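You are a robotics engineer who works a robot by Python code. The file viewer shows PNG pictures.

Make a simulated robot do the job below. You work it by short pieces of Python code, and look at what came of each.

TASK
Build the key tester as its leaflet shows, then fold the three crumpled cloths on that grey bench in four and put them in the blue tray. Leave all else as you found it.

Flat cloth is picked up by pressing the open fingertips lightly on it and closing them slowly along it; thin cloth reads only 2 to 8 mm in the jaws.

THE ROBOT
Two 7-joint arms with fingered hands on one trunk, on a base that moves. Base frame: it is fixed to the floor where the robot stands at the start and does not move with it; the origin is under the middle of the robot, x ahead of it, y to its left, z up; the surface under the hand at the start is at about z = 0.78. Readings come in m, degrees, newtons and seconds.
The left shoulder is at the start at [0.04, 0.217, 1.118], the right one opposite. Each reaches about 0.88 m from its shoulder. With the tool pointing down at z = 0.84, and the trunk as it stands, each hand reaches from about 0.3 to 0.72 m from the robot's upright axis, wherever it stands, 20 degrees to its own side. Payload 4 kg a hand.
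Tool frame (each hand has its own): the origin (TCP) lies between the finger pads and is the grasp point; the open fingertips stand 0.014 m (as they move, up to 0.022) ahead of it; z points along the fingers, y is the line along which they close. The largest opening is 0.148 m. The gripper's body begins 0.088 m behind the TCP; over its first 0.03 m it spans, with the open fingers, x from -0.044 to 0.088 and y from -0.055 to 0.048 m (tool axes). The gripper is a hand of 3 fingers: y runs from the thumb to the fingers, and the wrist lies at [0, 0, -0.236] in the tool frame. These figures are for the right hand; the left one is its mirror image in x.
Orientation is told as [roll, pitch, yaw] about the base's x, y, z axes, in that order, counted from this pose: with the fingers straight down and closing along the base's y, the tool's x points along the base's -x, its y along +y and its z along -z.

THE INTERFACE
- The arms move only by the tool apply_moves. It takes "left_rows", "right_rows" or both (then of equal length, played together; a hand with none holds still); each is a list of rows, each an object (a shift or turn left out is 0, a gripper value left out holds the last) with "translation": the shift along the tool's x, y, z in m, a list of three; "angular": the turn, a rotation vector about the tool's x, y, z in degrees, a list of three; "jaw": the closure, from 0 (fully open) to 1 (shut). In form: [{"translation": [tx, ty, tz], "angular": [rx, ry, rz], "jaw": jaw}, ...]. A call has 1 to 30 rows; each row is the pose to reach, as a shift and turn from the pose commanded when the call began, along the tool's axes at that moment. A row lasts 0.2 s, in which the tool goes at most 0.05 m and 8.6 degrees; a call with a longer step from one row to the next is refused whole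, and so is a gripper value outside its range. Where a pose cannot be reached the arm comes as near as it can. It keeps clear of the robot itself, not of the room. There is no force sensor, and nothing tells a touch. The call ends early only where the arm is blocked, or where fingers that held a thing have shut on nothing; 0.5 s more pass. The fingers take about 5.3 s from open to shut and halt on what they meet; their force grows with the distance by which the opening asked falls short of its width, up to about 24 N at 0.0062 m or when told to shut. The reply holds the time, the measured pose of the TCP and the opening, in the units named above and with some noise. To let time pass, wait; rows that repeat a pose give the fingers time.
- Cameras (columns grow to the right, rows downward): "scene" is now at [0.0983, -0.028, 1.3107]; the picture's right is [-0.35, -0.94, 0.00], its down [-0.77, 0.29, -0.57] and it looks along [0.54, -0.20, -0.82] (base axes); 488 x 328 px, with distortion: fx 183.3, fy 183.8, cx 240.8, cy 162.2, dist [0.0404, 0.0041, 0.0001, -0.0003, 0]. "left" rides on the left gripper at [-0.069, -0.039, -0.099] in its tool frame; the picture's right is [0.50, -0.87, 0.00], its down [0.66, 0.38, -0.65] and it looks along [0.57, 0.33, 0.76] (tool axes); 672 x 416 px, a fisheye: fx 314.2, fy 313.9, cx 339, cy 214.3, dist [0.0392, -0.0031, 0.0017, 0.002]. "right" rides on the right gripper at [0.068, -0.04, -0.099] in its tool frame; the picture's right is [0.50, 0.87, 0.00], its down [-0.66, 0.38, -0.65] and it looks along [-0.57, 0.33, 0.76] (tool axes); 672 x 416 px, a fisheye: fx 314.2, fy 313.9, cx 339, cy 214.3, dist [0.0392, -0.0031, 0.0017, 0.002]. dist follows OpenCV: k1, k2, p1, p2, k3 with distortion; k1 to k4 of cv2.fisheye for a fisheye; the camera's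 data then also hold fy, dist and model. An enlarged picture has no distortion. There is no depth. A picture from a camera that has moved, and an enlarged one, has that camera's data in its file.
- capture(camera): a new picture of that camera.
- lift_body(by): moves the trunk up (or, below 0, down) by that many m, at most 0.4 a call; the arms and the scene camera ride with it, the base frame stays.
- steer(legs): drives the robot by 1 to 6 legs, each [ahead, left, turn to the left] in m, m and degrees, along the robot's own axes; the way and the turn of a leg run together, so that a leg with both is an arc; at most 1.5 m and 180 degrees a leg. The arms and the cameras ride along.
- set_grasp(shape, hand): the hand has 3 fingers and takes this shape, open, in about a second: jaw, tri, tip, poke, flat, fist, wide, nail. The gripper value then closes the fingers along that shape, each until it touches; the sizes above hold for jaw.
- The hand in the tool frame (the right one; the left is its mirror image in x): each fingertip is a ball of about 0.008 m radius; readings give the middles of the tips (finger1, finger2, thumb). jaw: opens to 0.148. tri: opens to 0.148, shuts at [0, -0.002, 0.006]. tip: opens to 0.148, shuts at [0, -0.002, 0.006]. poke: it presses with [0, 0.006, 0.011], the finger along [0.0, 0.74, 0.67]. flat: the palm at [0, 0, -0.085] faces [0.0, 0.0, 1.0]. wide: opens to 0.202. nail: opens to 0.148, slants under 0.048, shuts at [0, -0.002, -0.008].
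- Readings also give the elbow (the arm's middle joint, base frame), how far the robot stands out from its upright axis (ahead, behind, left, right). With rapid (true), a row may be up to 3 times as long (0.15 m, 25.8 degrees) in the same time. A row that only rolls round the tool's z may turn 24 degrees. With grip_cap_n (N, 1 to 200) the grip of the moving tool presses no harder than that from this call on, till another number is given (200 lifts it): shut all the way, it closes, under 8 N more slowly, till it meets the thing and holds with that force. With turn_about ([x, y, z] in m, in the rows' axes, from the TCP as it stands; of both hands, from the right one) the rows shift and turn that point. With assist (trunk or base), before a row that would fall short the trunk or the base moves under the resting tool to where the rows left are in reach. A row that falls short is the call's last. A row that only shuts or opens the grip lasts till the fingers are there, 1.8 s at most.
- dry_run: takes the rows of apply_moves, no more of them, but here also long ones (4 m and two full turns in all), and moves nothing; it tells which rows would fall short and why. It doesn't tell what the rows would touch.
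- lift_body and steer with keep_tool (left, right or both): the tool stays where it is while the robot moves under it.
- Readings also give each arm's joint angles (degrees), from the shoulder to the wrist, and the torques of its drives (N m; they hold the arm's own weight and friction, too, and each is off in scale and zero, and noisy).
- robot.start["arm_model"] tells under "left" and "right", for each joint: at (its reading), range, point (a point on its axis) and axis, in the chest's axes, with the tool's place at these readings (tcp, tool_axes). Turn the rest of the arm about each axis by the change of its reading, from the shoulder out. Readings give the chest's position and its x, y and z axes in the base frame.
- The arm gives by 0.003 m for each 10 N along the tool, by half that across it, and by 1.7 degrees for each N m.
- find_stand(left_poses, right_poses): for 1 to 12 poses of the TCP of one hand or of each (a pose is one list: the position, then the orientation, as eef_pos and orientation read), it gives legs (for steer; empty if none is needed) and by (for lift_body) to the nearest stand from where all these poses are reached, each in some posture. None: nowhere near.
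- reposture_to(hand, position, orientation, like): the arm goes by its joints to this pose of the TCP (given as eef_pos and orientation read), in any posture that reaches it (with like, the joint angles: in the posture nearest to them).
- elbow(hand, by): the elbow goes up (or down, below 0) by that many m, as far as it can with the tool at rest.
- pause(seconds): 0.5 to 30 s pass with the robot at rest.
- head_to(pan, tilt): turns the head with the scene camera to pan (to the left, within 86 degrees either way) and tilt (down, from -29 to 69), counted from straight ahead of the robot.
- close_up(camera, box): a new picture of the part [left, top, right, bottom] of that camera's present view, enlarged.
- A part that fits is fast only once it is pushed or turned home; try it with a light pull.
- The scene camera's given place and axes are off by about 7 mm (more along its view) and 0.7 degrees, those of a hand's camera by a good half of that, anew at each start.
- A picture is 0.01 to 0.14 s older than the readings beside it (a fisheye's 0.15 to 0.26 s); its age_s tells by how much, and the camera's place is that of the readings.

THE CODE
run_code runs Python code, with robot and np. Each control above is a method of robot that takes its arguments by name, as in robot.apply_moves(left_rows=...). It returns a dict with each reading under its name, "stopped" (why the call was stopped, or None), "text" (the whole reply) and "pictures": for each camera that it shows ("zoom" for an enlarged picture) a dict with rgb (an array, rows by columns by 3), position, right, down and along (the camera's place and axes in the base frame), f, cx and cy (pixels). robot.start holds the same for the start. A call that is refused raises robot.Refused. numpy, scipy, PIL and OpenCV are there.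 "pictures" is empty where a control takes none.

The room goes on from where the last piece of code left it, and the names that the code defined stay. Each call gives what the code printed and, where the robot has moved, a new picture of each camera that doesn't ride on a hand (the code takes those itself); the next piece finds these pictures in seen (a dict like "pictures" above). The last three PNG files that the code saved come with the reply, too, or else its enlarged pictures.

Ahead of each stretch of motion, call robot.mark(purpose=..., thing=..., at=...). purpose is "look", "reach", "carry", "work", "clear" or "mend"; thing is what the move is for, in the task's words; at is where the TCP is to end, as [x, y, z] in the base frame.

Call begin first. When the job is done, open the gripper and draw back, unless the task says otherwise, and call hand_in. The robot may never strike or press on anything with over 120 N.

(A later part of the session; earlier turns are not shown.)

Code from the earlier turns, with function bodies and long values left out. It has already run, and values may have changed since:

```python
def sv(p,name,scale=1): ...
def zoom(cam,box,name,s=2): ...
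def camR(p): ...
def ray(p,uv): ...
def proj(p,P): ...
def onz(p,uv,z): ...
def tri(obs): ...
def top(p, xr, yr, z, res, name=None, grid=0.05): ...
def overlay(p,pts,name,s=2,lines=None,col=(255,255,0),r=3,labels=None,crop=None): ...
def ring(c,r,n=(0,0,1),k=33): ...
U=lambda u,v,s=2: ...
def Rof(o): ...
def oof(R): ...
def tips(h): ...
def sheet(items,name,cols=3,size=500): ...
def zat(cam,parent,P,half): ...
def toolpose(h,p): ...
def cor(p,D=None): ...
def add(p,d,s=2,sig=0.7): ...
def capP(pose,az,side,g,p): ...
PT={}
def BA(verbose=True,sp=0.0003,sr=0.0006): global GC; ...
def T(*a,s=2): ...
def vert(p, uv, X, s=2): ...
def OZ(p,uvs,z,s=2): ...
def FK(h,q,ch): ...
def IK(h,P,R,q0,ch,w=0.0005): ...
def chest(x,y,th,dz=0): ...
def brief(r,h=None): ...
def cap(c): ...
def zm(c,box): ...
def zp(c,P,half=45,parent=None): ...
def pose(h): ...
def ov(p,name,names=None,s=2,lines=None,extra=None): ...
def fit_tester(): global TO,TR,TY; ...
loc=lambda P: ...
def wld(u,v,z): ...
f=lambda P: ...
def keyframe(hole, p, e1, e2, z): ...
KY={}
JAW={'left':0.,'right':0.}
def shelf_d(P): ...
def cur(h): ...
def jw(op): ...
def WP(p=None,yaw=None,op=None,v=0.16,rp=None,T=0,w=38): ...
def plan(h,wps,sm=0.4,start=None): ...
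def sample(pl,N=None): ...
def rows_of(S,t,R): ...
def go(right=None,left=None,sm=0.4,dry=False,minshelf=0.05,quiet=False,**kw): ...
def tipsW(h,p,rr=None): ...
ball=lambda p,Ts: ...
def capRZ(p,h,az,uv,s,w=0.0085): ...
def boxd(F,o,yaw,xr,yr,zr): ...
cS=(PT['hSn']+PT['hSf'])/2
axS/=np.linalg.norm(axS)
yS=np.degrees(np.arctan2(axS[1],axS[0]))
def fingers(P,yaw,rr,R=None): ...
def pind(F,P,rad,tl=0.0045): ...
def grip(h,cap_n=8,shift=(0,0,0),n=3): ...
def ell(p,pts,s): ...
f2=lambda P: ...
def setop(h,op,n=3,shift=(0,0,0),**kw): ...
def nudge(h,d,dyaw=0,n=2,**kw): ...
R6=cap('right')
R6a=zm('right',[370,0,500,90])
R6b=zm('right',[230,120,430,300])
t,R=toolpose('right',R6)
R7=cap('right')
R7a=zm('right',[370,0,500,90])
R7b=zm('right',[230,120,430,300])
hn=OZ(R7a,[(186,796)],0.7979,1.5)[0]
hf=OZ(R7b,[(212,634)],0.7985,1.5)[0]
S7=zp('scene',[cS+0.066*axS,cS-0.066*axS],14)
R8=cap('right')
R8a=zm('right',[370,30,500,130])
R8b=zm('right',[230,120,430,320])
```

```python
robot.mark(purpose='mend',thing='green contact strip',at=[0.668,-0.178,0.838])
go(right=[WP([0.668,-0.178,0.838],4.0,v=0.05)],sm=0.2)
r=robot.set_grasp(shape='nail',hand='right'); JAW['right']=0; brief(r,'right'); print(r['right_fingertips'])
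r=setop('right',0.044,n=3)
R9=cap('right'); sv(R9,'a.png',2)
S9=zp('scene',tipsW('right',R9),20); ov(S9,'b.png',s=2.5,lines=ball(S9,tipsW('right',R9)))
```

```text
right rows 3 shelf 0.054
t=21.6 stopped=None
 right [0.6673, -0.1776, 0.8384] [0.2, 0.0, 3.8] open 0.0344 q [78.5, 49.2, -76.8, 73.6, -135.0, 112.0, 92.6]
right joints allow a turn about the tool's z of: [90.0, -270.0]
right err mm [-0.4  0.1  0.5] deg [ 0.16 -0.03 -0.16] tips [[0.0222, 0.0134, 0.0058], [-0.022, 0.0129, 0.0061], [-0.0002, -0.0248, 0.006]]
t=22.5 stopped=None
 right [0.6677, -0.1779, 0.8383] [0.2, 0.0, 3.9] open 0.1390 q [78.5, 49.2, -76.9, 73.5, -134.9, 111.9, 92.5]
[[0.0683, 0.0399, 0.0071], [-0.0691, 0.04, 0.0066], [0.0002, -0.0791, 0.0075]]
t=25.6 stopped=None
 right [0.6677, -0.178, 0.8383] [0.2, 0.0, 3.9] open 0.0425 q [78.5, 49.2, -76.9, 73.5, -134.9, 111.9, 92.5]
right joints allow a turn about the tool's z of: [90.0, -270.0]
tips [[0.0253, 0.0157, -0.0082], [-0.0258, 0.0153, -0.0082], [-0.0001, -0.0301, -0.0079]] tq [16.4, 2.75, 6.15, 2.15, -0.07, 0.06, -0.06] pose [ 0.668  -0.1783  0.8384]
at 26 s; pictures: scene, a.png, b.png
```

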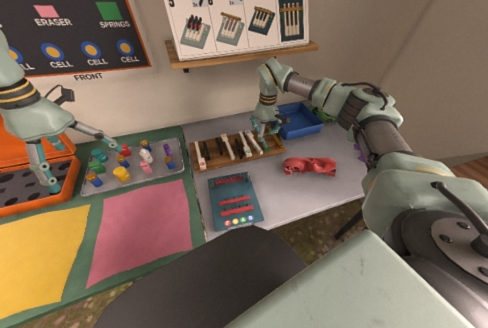

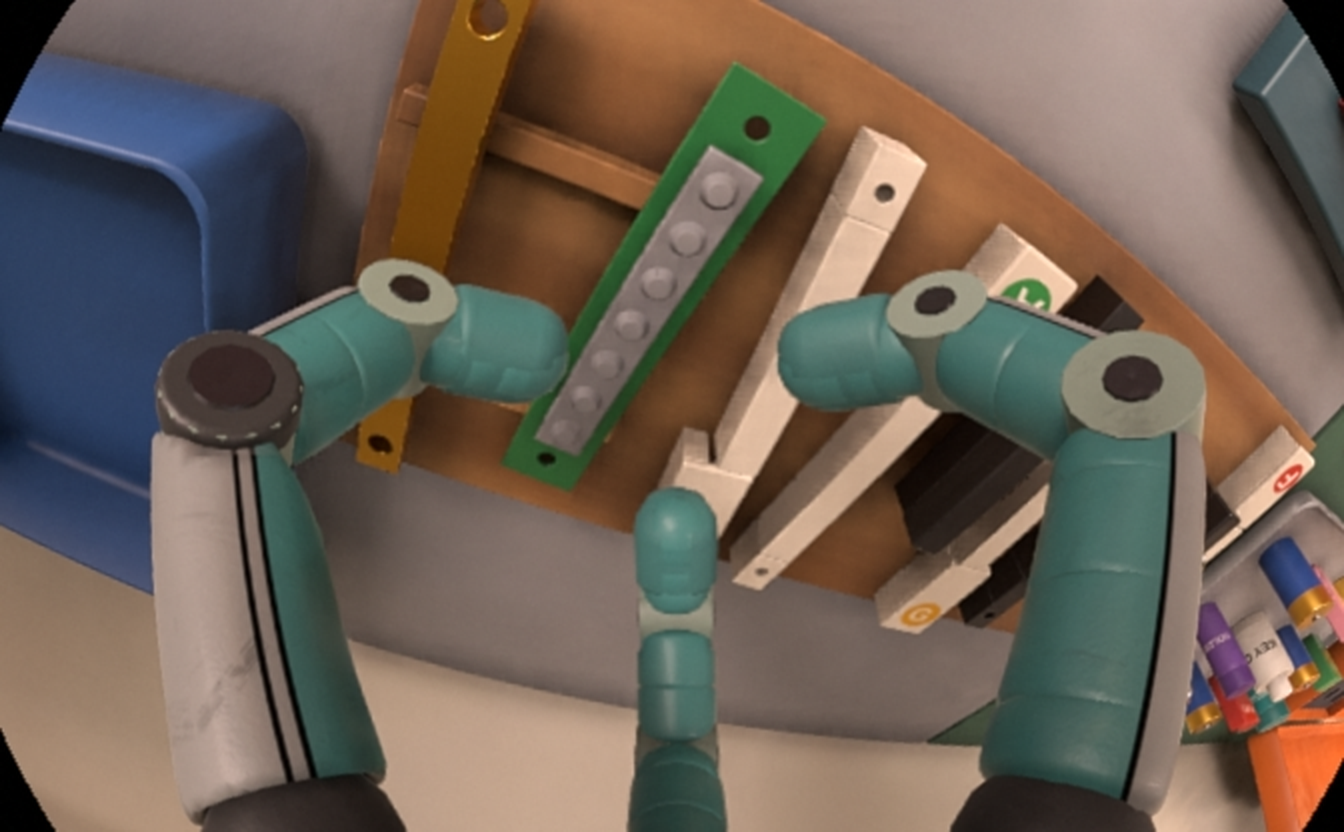

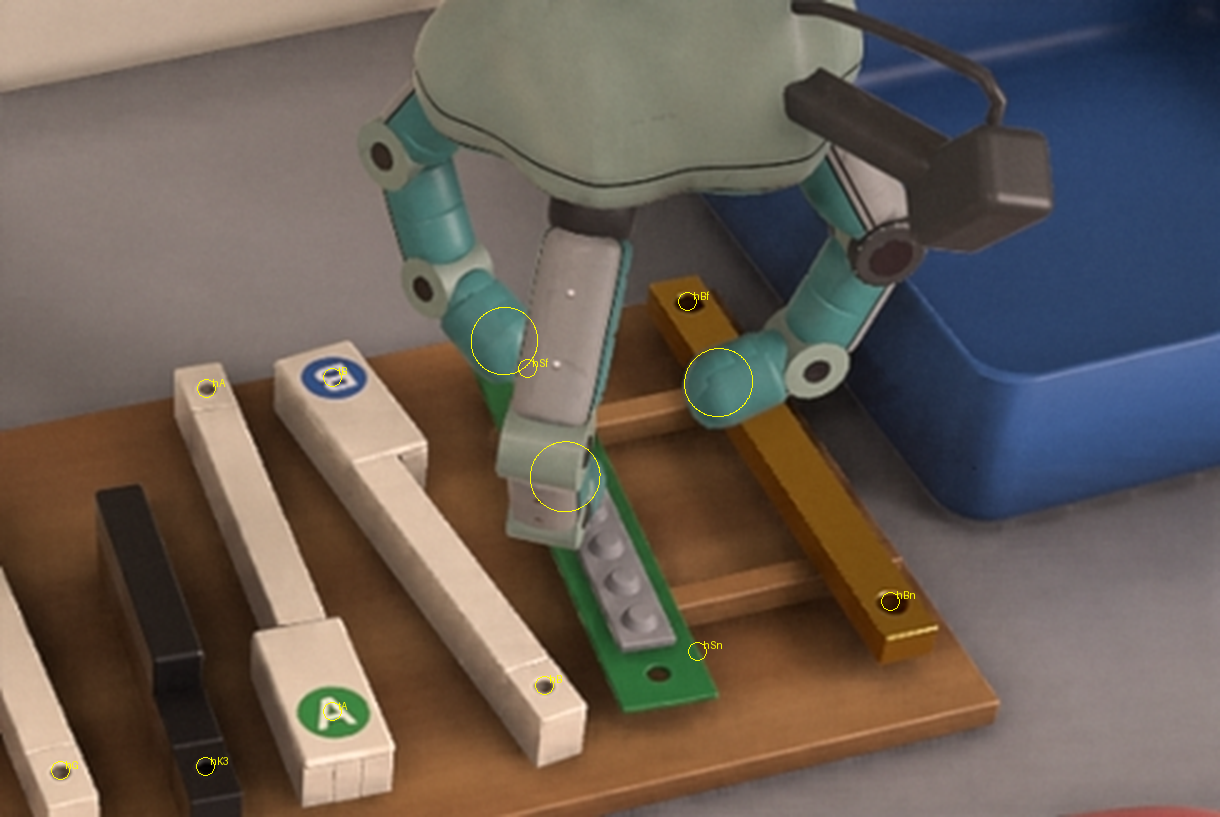

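```python
Tn=tipsW('right',R9)
N1=zp('right',Tn[2],50); N2=zp('right',Tn[1],40); N3=zp('scene',Tn[2],12)
for p,nm,s in((N1,'/tmp/w/1.jpg',1),(N2,'/tmp/w/2.jpg',1),(N3,'/tmp/w/3.jpg',1.4)): overlay(cor(p),None,nm,s,lines=ball(p,Tn))
R9a=zm('right',[340,20,470,130]); R9b=zm('right',[230,180,400,300]); print(ov(R9a,'b.png',s=1.5),ov(R9b,'c.png',s=1.5))
sheet(['/tmp/w/1.jpg','/tmp/w/2.jpg','/tmp/w/3.jpg'],'a.png',3,672)
```

```text
{'hB': (712, 725), 'hSn': (61, 479)} {'hA': (900, 764), 'hSf': (247, 462), 'tB': (670, 664)}
at 26 s; pictures: b.png, c.png
```

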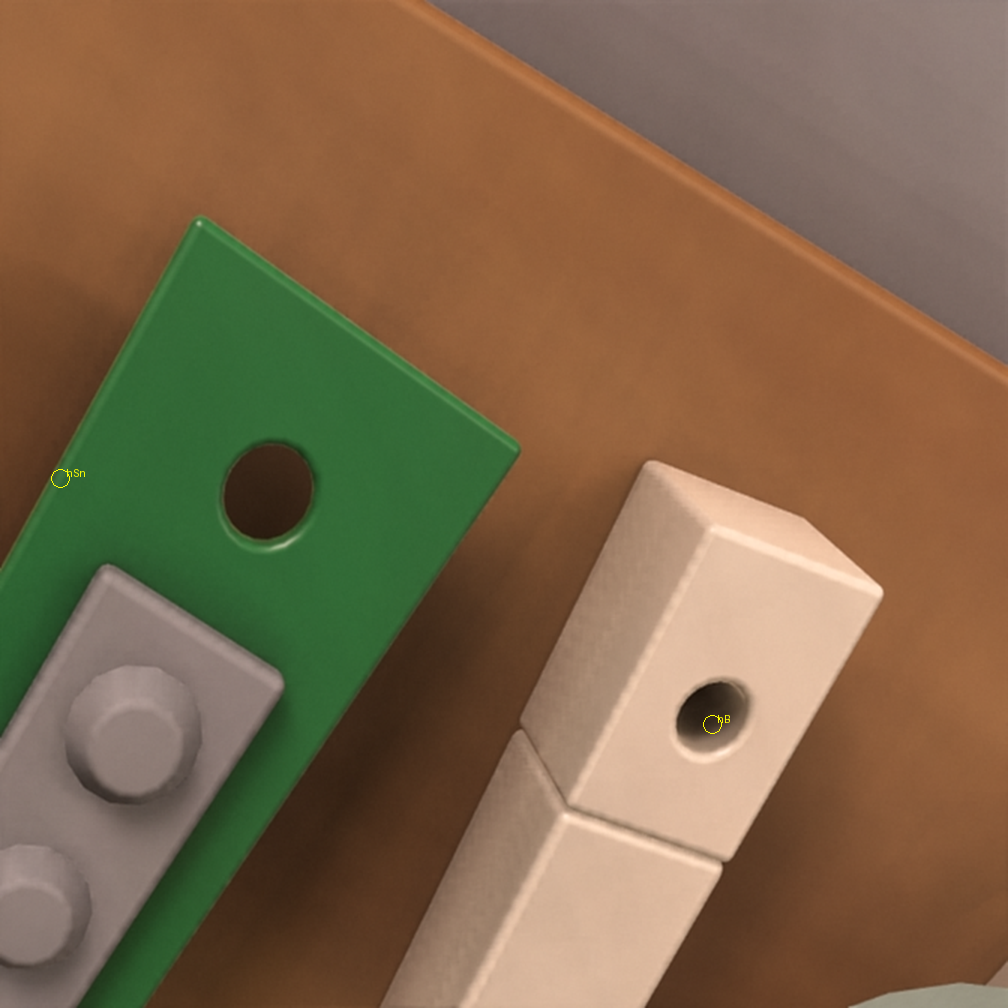

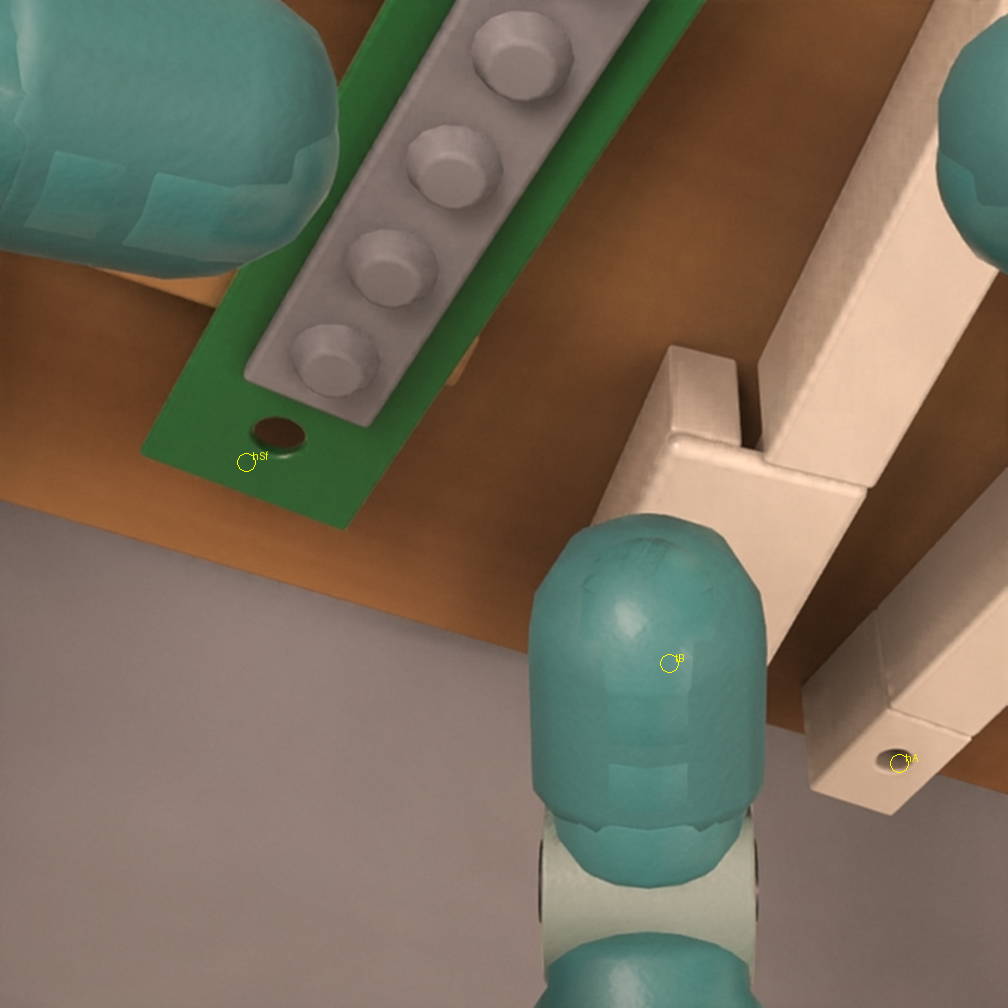

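View /workdir/runs/start0/a.png

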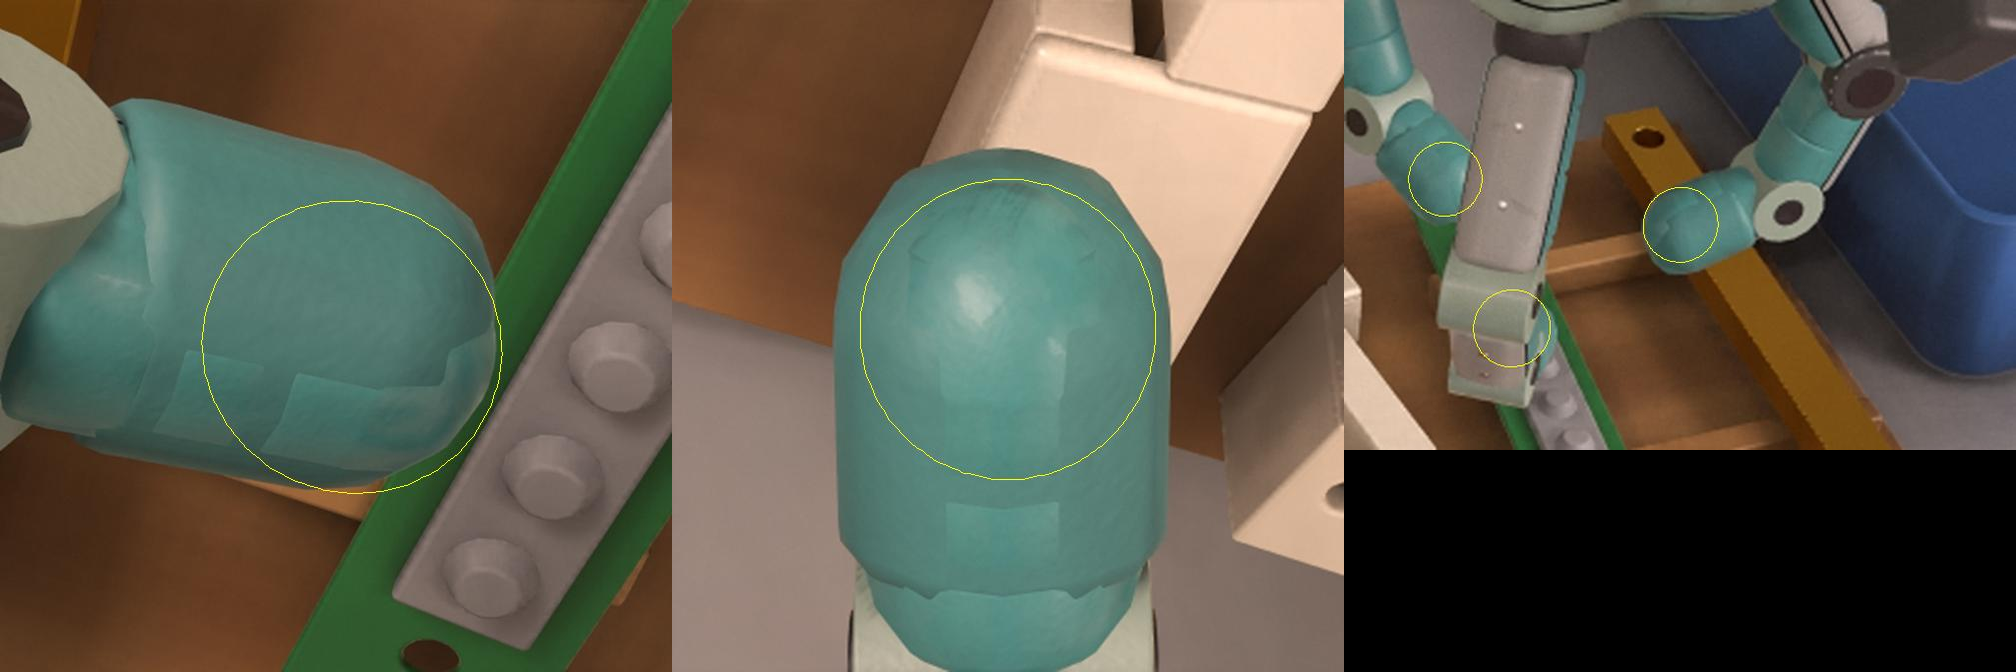

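```python
hn=OZ(R9a,[(267,495)],0.7979,1.5)[0]; hf=OZ(R9b,[(278,437)],0.7985,1.5)[0]; print(hn,hf,np.linalg.norm(hn-hf))
add(R9a,dict(hB=(712,720)),s=1.5,sig=1.5); add(R9b,dict(hA=(895,761)),s=1.5,sig=1)
c2=(hn+hf)/2; a2=hf-hn; a2[2]=0; a2/=np.linalg.norm(a2); l2=np.cross([0,0,1],a2); y2=np.degrees(np.arctan2(a2[1],a2[0])); print(c2,y2)
for sh,off,rr in((0.0175,0.0080,0.031),(0.0175,0.0080,0.0267),(0.0175,0.007,0.0305),(0.0175,0.007,0.0267)):
    G=c2+sh*a2+off*l2; G[2]=0.803; F=fingers(G,y2,rr)
    print(sh,off,rr,'B',boxd(F,PT['hB'],KY['B'],(-0.09,0.01),(-0.006,0.006),(0,0.805)),boxd(F,PT['hB'],KY['B'],(-0.135,-0.09),(-0.006,0.016),(0,0.805)),'batten',boxd(F,cS,yS,(-0.039,-0.031),(-0.07,0.017),(0,0.797)),boxd(F,cS,yS,(0.031,0.039),(-0.07,0.017),(0,0.797)),'strip',boxd(F,c2,y2,(-0.066,0.066),(-0.012,0.012),(0.797,0.7985)))
```

```text
[ 0.6234 -0.1874  0.7979] [ 0.7352 -0.1803  0.7985] 0.11204889833264643
[ 0.6793 -0.1839  0.7982] 3.6302952446737033
0.0175 0.008 0.031 B [-3.9 16.8 54.2] [33.4  0.7 49.9] batten [13.9 64.8 32.5] [37.   1.4 12. ] strip [3.2 3.2 2.7]
0.0175 0.008 0.0267 B [-2.4 16.  50. ] [30.4  1.5 45.8] batten [14.6 60.7 32.9] [32.9 -0.8 11.6] strip [ 1.   1.1 -1.6]
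0.0175 0.007 0.0305 B [-3.  17.4 54.7] [33.3  1.7 50.4] batten [13.2 64.1 32.5] [36.3  0.1 12.1] strip [1.9 2.  3.2]
0.0175 0.007 0.0267 B [-1.7 16.8 51. ] [30.7  2.3 46.7] batten [13.9 60.5 32.8] [32.7 -1.7 11.7] strip [ 0.   0.1 -0.6]
at 26 s; pictures: none, as the robot has not moved
```

```python
yg=6.3; ag=np.array([np.cos(np.radians(yg)),np.sin(np.radians(yg)),0]); lg=np.cross([0,0,1],ag)
G=c2+0.0175*a2+0.0078*l2; G[2]=0.8028
F=fingers(G,yg,0.031); print('B',boxd(F,PT['hB'],KY['B'],(-0.09,0.01),(-0.006,0.006),(0,0.805)),boxd(F,PT['hB'],KY['B'],(-0.135,-0.09),(-0.006,0.016),(0,0.805)),'batten',boxd(F,cS,yS,(0.031,0.039),(-0.07,0.017),(0,0.797)),'strip',boxd(F,c2,y2,(-0.066,0.066),(-0.012,0.012),(0.797,0.7985)))
robot.mark(purpose='mend',thing='green contact strip',at=G.tolist())
r=robot.set_grasp(shape='jaw',hand='right'); JAW['right']=0
t=pose('right')[0]
go(right=[WP(t+[0.004,0,-0.003],yg,0.06),WP(G+[0,0,0.015],yg,0.046,v=0.05),WP(G,yg,v=0.02),WP(T=0.2)],minshelf=0.046,sm=0.3)
print(LR['right_joint torques'])
R10=cap('right'); R10a=zm('right',[370,0,500,90]); R10b=zm('right',[230,120,430,300]); ov(R10a,'b.png',s=1.5); ov(R10b,'c.png',s=1.5,lines=ball(R10b,tipsW('right',R10)))
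```

```text
B [-2.7 15.4 54.7] [34.4 -0.9 49.8] batten [37.4  2.3 10.5] strip [1.7 4.2 2.9]
right rows 26 shelf 0.049
t=31.9 stopped=None
 right [0.6959, -0.1748, 0.8033] [-0.2, 0.2, 6.4] open 0.0467 q [76.5, 43.6, -77.3, 61.1, -134.2, 106.8, 85.8]
right joints allow a turn about the tool's z of: [100.0, -260.0]
right err mm [-0.2 -0.1  0.6] deg [-0.17  0.12  0.07] tips [[0.0271, 0.0148, 0.0049], [-0.0273, 0.0164, 0.0064], [0.0, -0.031, 0.0055]]
[16.76, 2.61, 5.32, 1.96, -0.04, -0.05, -0.1]
at 32 s; pictures: scene, b.png, c.png
```

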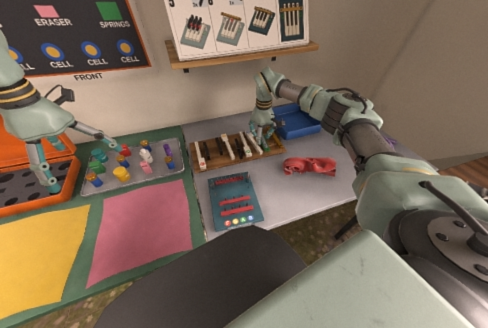

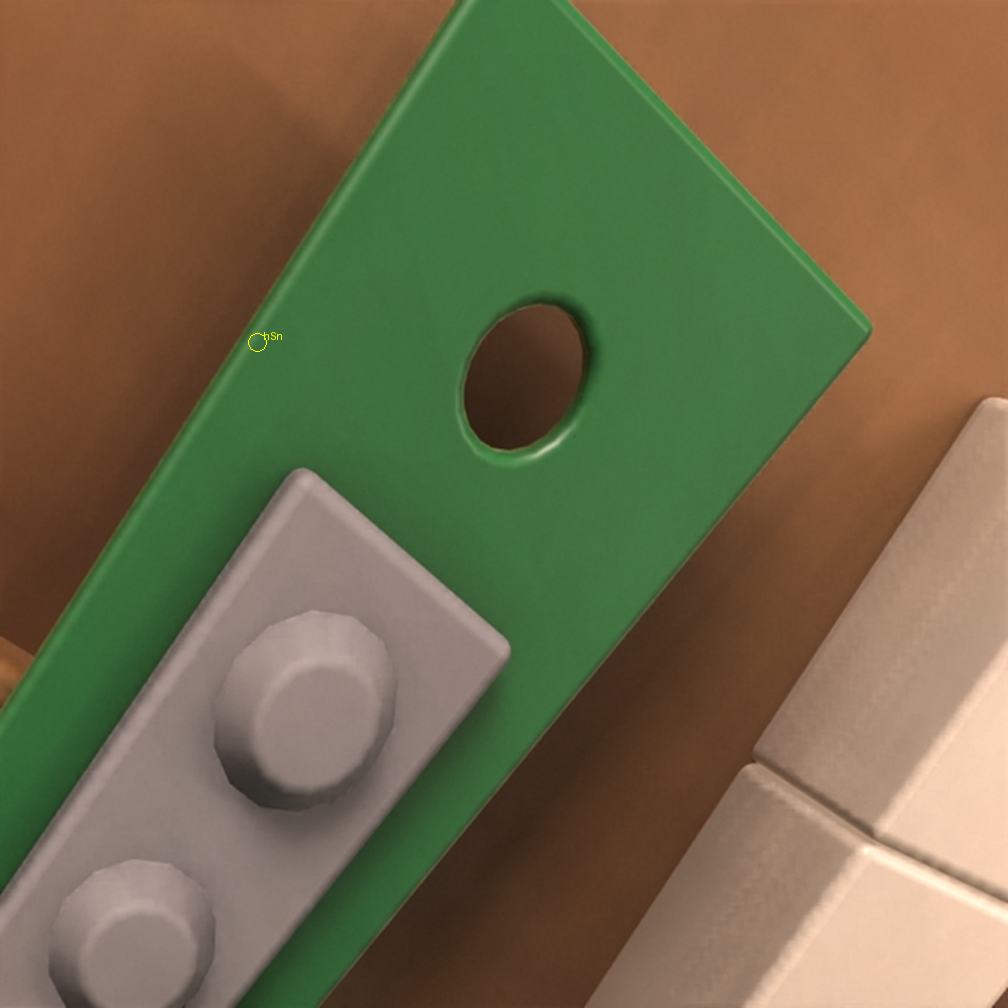

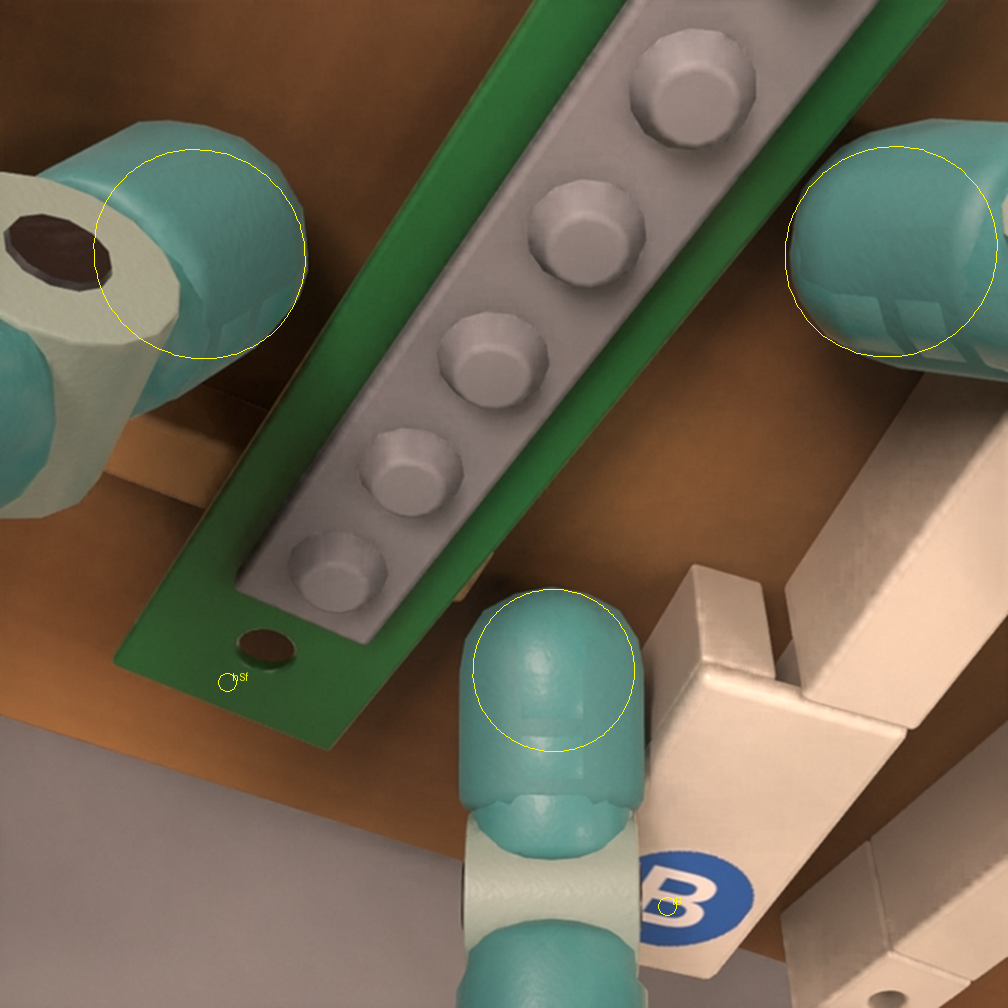

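```python
r=setop('right',0.034,n=5,shift=[0,0,-0.0005],grip_cap_n=2)
def shots(tag,boxes=([370,0,500,90],[230,120,430,300]),s=1.5,balls=True):
    P=cap('right'); out=[]
    for b,nm in zip(boxes,('a.png','b.png','c.png')):
        z=zm('right',b); ov(z,nm,s=s,lines=ball(z,tipsW('right',P)) if balls else None); out.append(z)
    globals()[tag]=out; return P
R11=shots('Z11')
```

```text
t=33.5 stopped=None
 right [0.6959, -0.1742, 0.803] [-0.1, 0.1, 6.4] open 0.0366 q [76.4, 43.6, -77.3, 61.2, -134.2, 106.7, 86.0]
right joints allow a turn about the tool's z of: [100.0, -260.0]
tips [[0.0212, 0.0122, 0.0048], [-0.0235, 0.0131, 0.0051], [-0.0006, -0.0252, 0.0056]] tq [15.65, 2.77, 4.61, 2.16, -0.07, 0.21, -0.05] pose [ 0.6961 -0.1745  0.803 ]
at 34 s; pictures: scene, a.png, b.png
```

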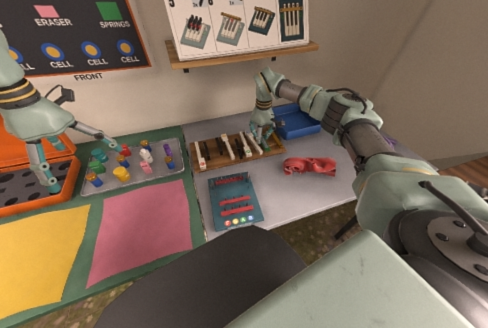

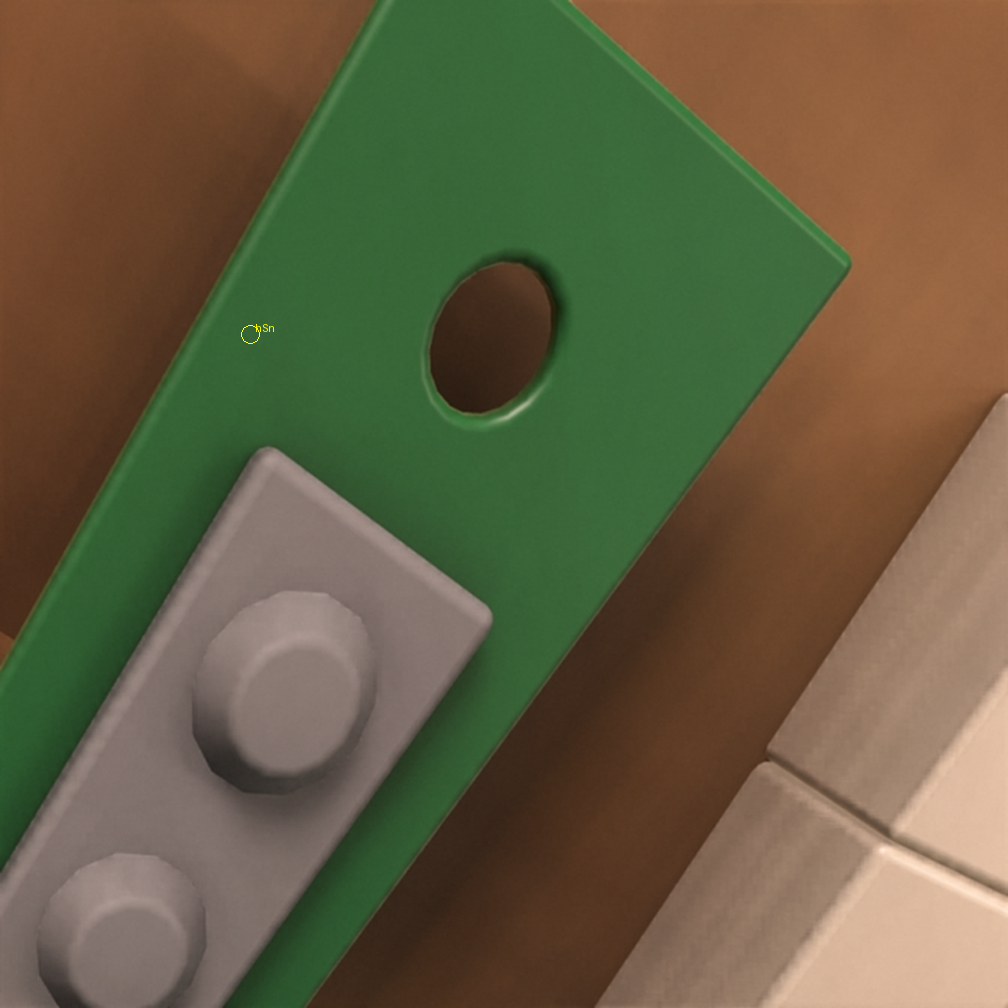

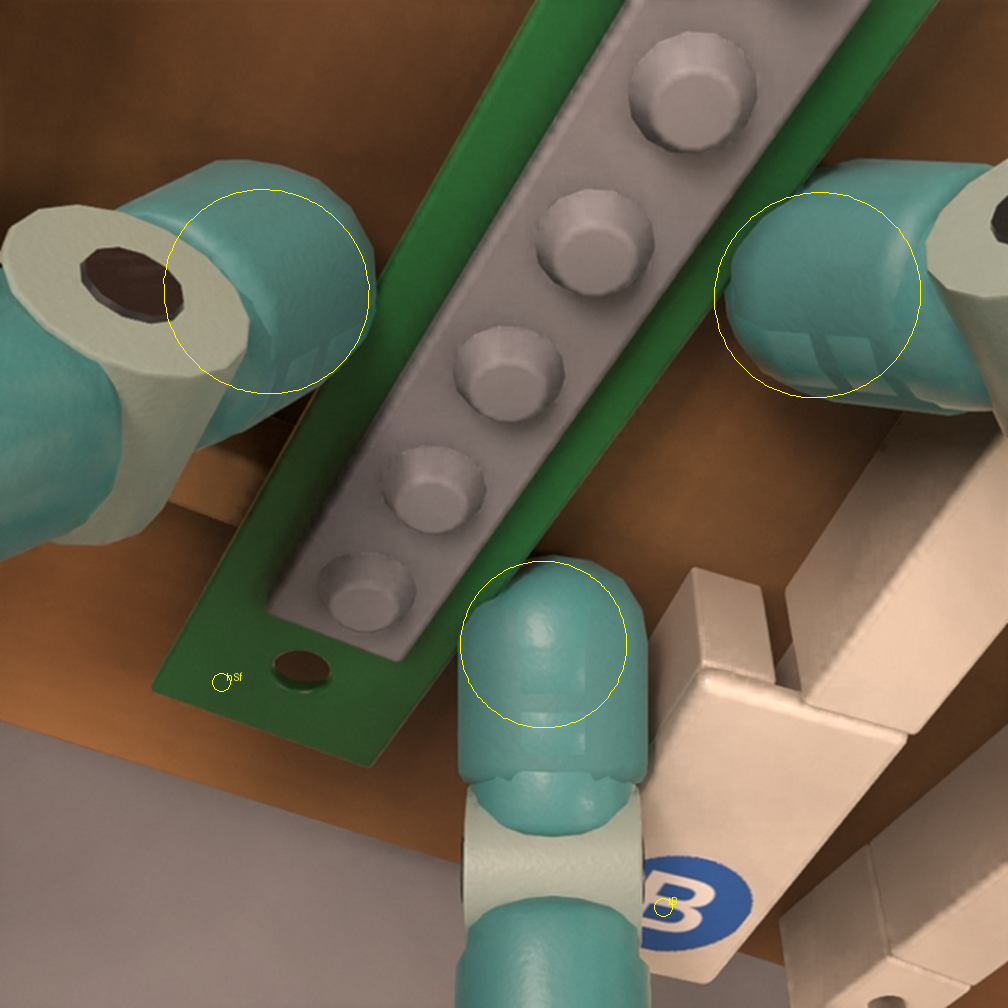

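```python
t=pose('right')[0]
robot.mark(purpose='carry',thing='green contact strip',at=wld(-0.05,0.018,0.8145).tolist())
go(right=[WP(t+[0,0,0.014],v=0.025),WP(T=0.4)],sm=0.3,minshelf=0.046)
R12=shots('Z12')
```

```text
right rows 7 shelf 0.051
t=35.5 stopped=None
 right [0.6961, -0.1745, 0.8164] [-0.2, 0.2, 6.4] open 0.0357 q [78.0, 44.0, -77.9, 61.8, -134.3, 108.3, 85.5]
right joints allow a turn about the tool's z of: [100.0, -260.0]
right err mm [ 0.  -0.3 -0.6] deg [-0.05  0.09  0.01] tips [[0.0209, 0.0118, 0.005], [-0.0218, 0.0125, 0.0049], [-0.0006, -0.0252, 0.0056]]
at 36 s; pictures: scene, a.png, b.png
```

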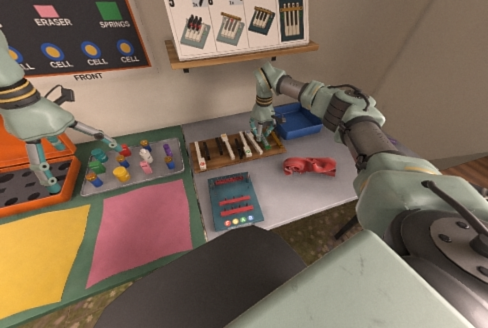

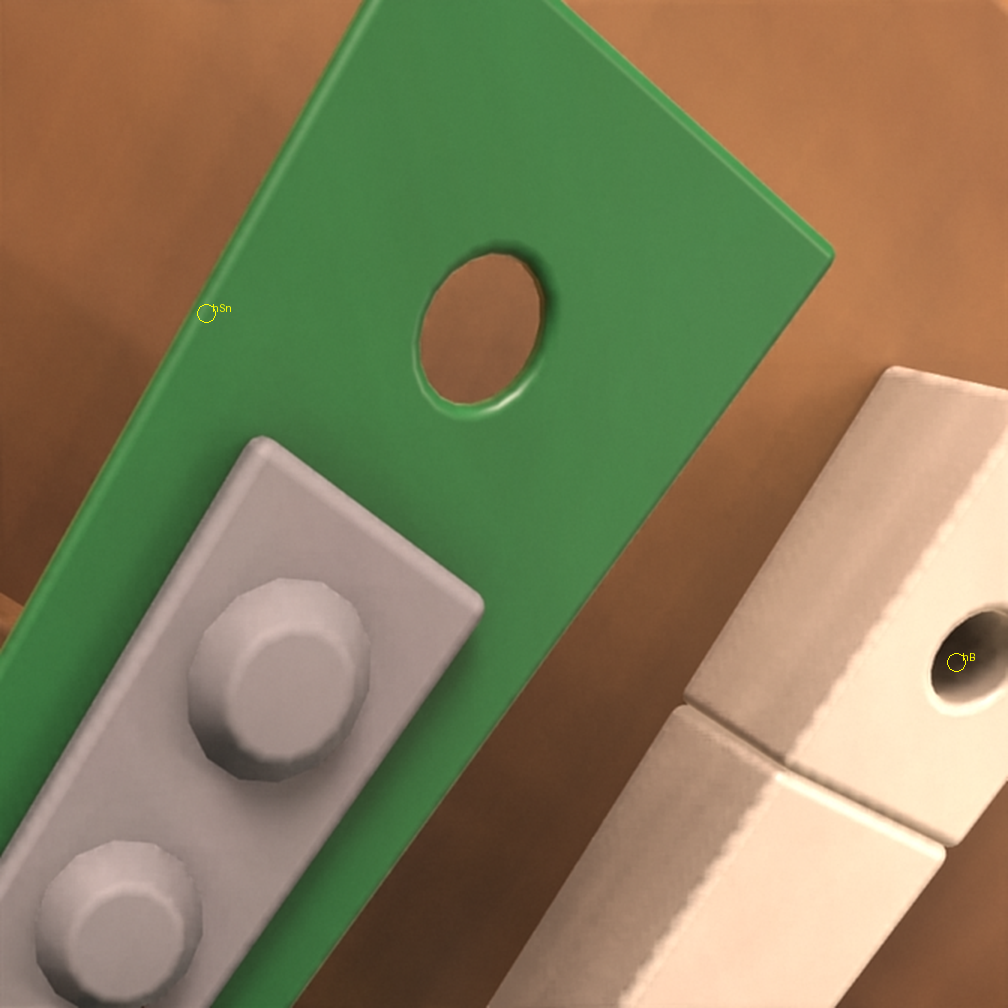

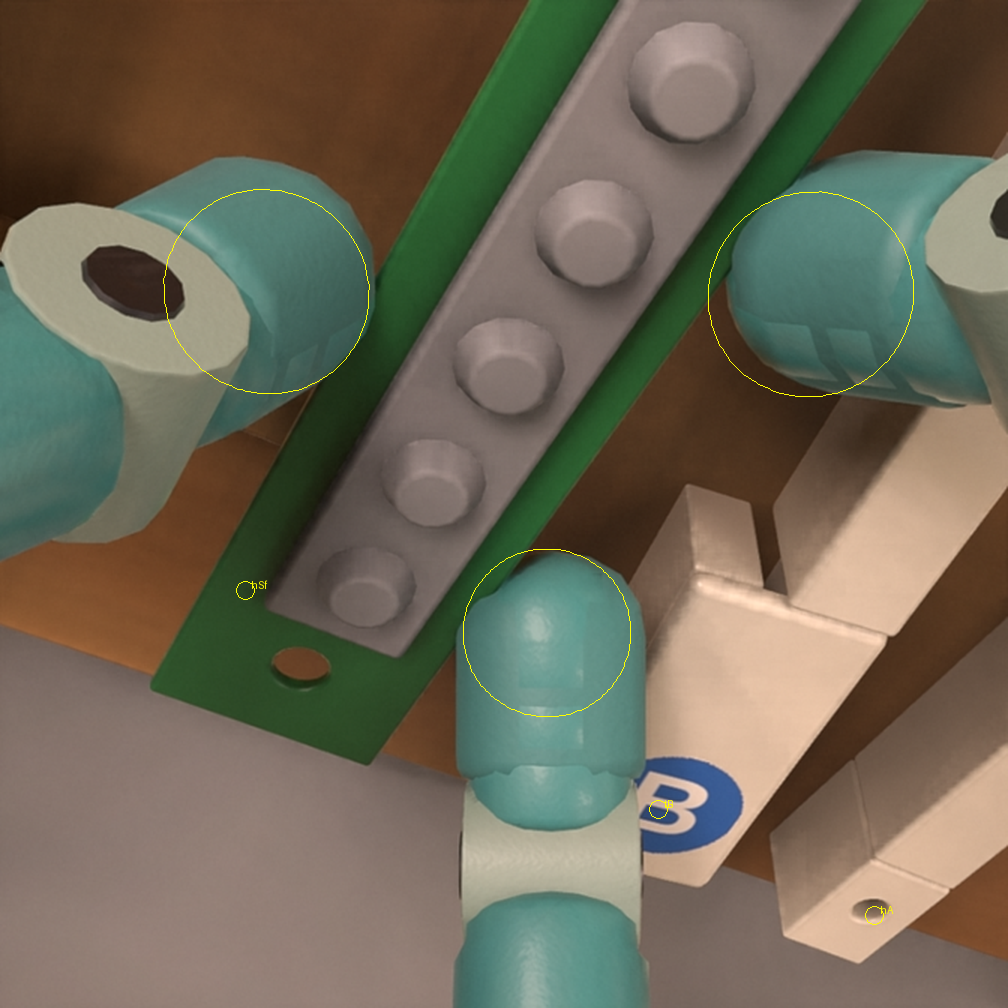

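```python
def inhand(p,uv,s,zt,h='right'):
    t,R=toolpose(h,p); q=cor(p); d=ray(q,U(uv[0],uv[1],s))[0]; z=R[:,2]; X=q['position']+d*((t+zt*z-q['position'])@z)/(d@z); return (X-t)@R
for zt in(0.0045,0.005,0.0055):
    hA_=inhand(Z12[0],(481,332),1.5,zt); hB_=inhand(Z12[1],(301,668),1.5,zt); print(zt,hA_,hB_,np.linalg.norm(hA_-hB_))
def fitpose(Lp,Wp,yaw0):
    # level tool pose that puts tool points Lp over world points Wp (xy), first pair weighted by w
    Lp=np.array(Lp); Wp=np.array(Wp); R=Rof([0,0,yaw0]); a=(R@(Lp[1]-Lp[0]))[:2]; b=(Wp[1]-Wp[0])[:2]
    dy=np.degrees(np.arctan2(a[0]*b[1]-a[1]*b[0],a@b)); R=Rof([0,0,yaw0+dy]); return Wp.mean(0)-R@Lp.mean(0),yaw0+dy
hA_=inhand(Z12[0],(481,332),1.5,0.0049); hB_=inhand(Z12[1],(301,668),1.5,0.0049)
P,yw=fitpose([hA_,hB_],[PT['sR'],PT['sL']],95); print(P,yw,loc(P))
P[2]=0.824
t=pose('right')[0]
w=[WP(t-0.03*ag+[0,0,0.012],v=0.08),WP(t-0.085*ag+[0,0,0.05],20,v=0.11),WP(np.r_[P[:2],0.872],yw,v=0.13),WP(P,yw,v=0.05),WP(T=0.4)]
go(right=w,dry=True,minshelf=0.046)
go(right=w,minshelf=0.046)
R13=shots('Z13')
```

```text
0.0045 [ 0.0738 -0.0078  0.0045] [-0.0376 -0.0059  0.0045] 0.11131910269345656
0.005 [ 0.0738 -0.0077  0.005 ] [-0.0381 -0.0058  0.005 ] 0.11187400437484361
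0.0055 [ 0.0738 -0.0075  0.0055] [-0.0386 -0.0056  0.0055] 0.1124289060562309
[ 0.4377 -0.0039  0.8156] 93.73391873900756 [-0.0503  0.0183  0.8156]
right rows 24 shelf 0.051
every row is in reach
right fingertips at the last pose, as now bent (base frame): [[0.427, -0.025, 0.819], [0.423, 0.018, 0.819], [0.463, -0.002, 0.818]]
right rows 24 shelf 0.051
t=40.5 stopped=None
 right [0.4369, -0.0028, 0.8247] [0.1, -0.2, 93.7] open 0.0347 q [79.8, 38.7, -87.8, 121.2, -134.7, 109.9, 62.8]
right joints allow a turn about the tool's z of: [130.0, -250.0]
right err mm [-0.1  0.8  0.7] deg [-0.01 -0.27 -0.06] tips [[0.021, 0.0117, 0.005], [-0.0216, 0.0136, 0.0069], [-0.0006, -0.0252, 0.0056]]
at 41 s; pictures: scene, a.png, b.png
```

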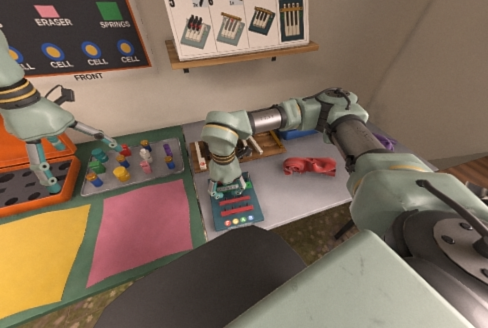

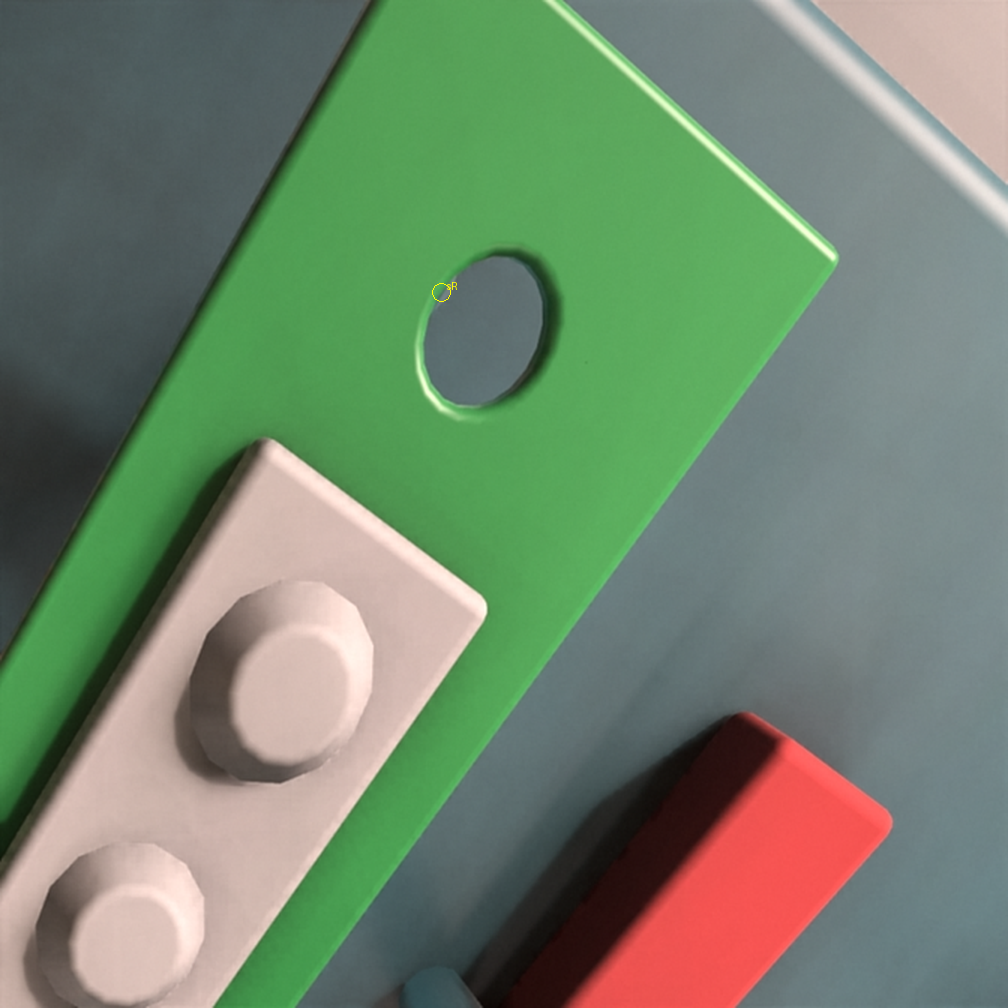

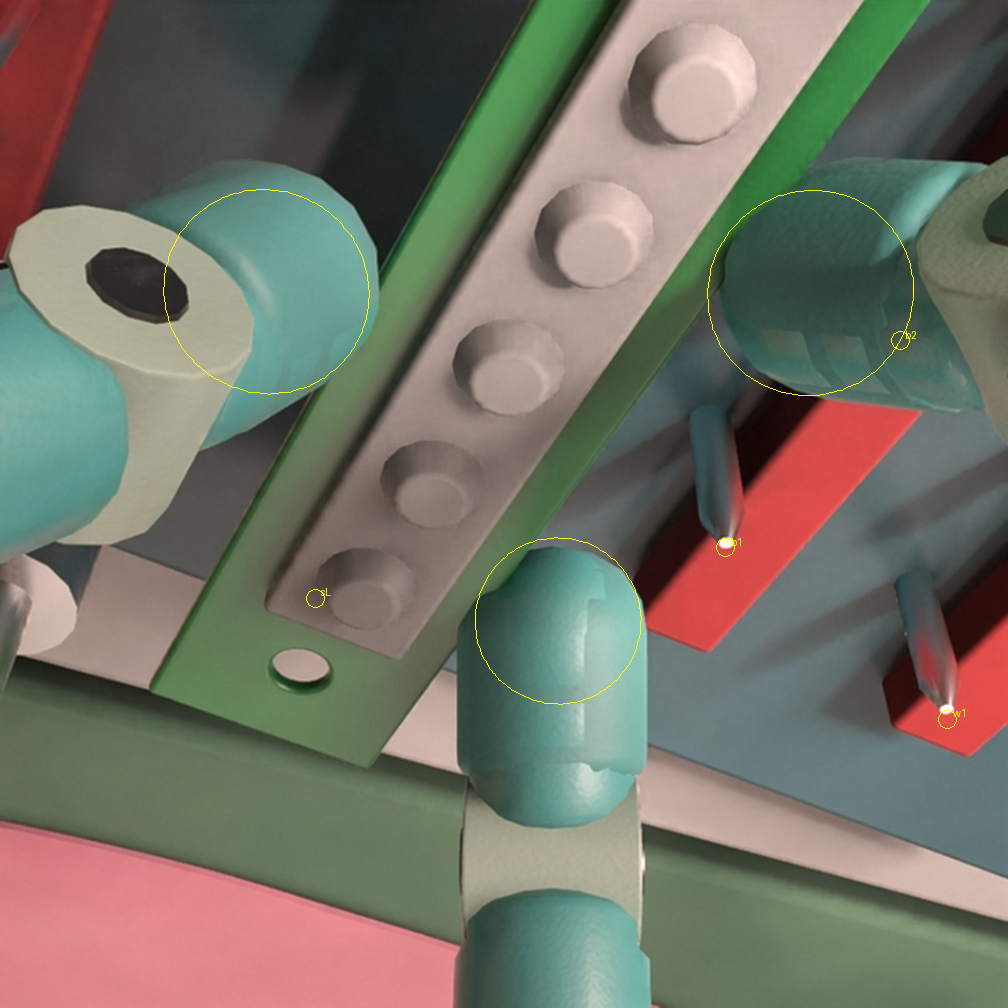

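```python
Z13c=zm('right',[120,0,330,130]); print(ov(Z13c,'a.png',s=1.5))
Z13d=zm('right',[440,40,600,290]); print(ov(Z13d,'b.png',s=1.5))
t,R=toolpose('right',R13)
hA_=inhand(Z13[0],(484,334),1.5,0.005); hB_=inhand(Z13[1],(301,670),1.5,0.005); print(hA_,hB_,np.linalg.norm(hA_-hB_))
HW=[t+R@hA_,t+R@hB_]; print(loc(HW[0])-loc(PT['sR']),loc(HW[1])-loc(PT['sL']))
L13=zp('left',[PT['sL'],PT['sR'],PT['pL']],12); print(ov(L13,'c.png',s=1.5,extra=HW))
```

```text
{'r2': (569, 990), 'r3': (602, 883), 'r4': (639, 761), 'r5': (683, 617), 'r6': (736, 441), 'r7': (801, 226)}
{'b3': (160, 450), 'lB': (525, 577), 'sR': (124, 33), 'w4': (403, 514), 'b2': (22, 612), 'w1': (51, 842), 'w2': (145, 752), 'w3': (260, 646)}
[ 0.0738 -0.0075  0.005 ] [-0.0383 -0.0057  0.005 ] 0.1121450499574647
[-0.0003  0.0009  0.0088] [-0.0001  0.0011  0.0091]
{'b3': (685, 696), 'r1': (591, 281), 'r2': (715, 247), 'r3': (840, 211), 'r4': (971, 176), 'sL': (158, 643), 'w4': (605, 881), 'b1': (292, 789), 'b2': (483, 743), 'pL': (451, 484), 'w1': (136, 987), 'w2': (287, 952), 'w3': (445, 916)}
at 41 s; pictures: a.png, b.png, c.png
```

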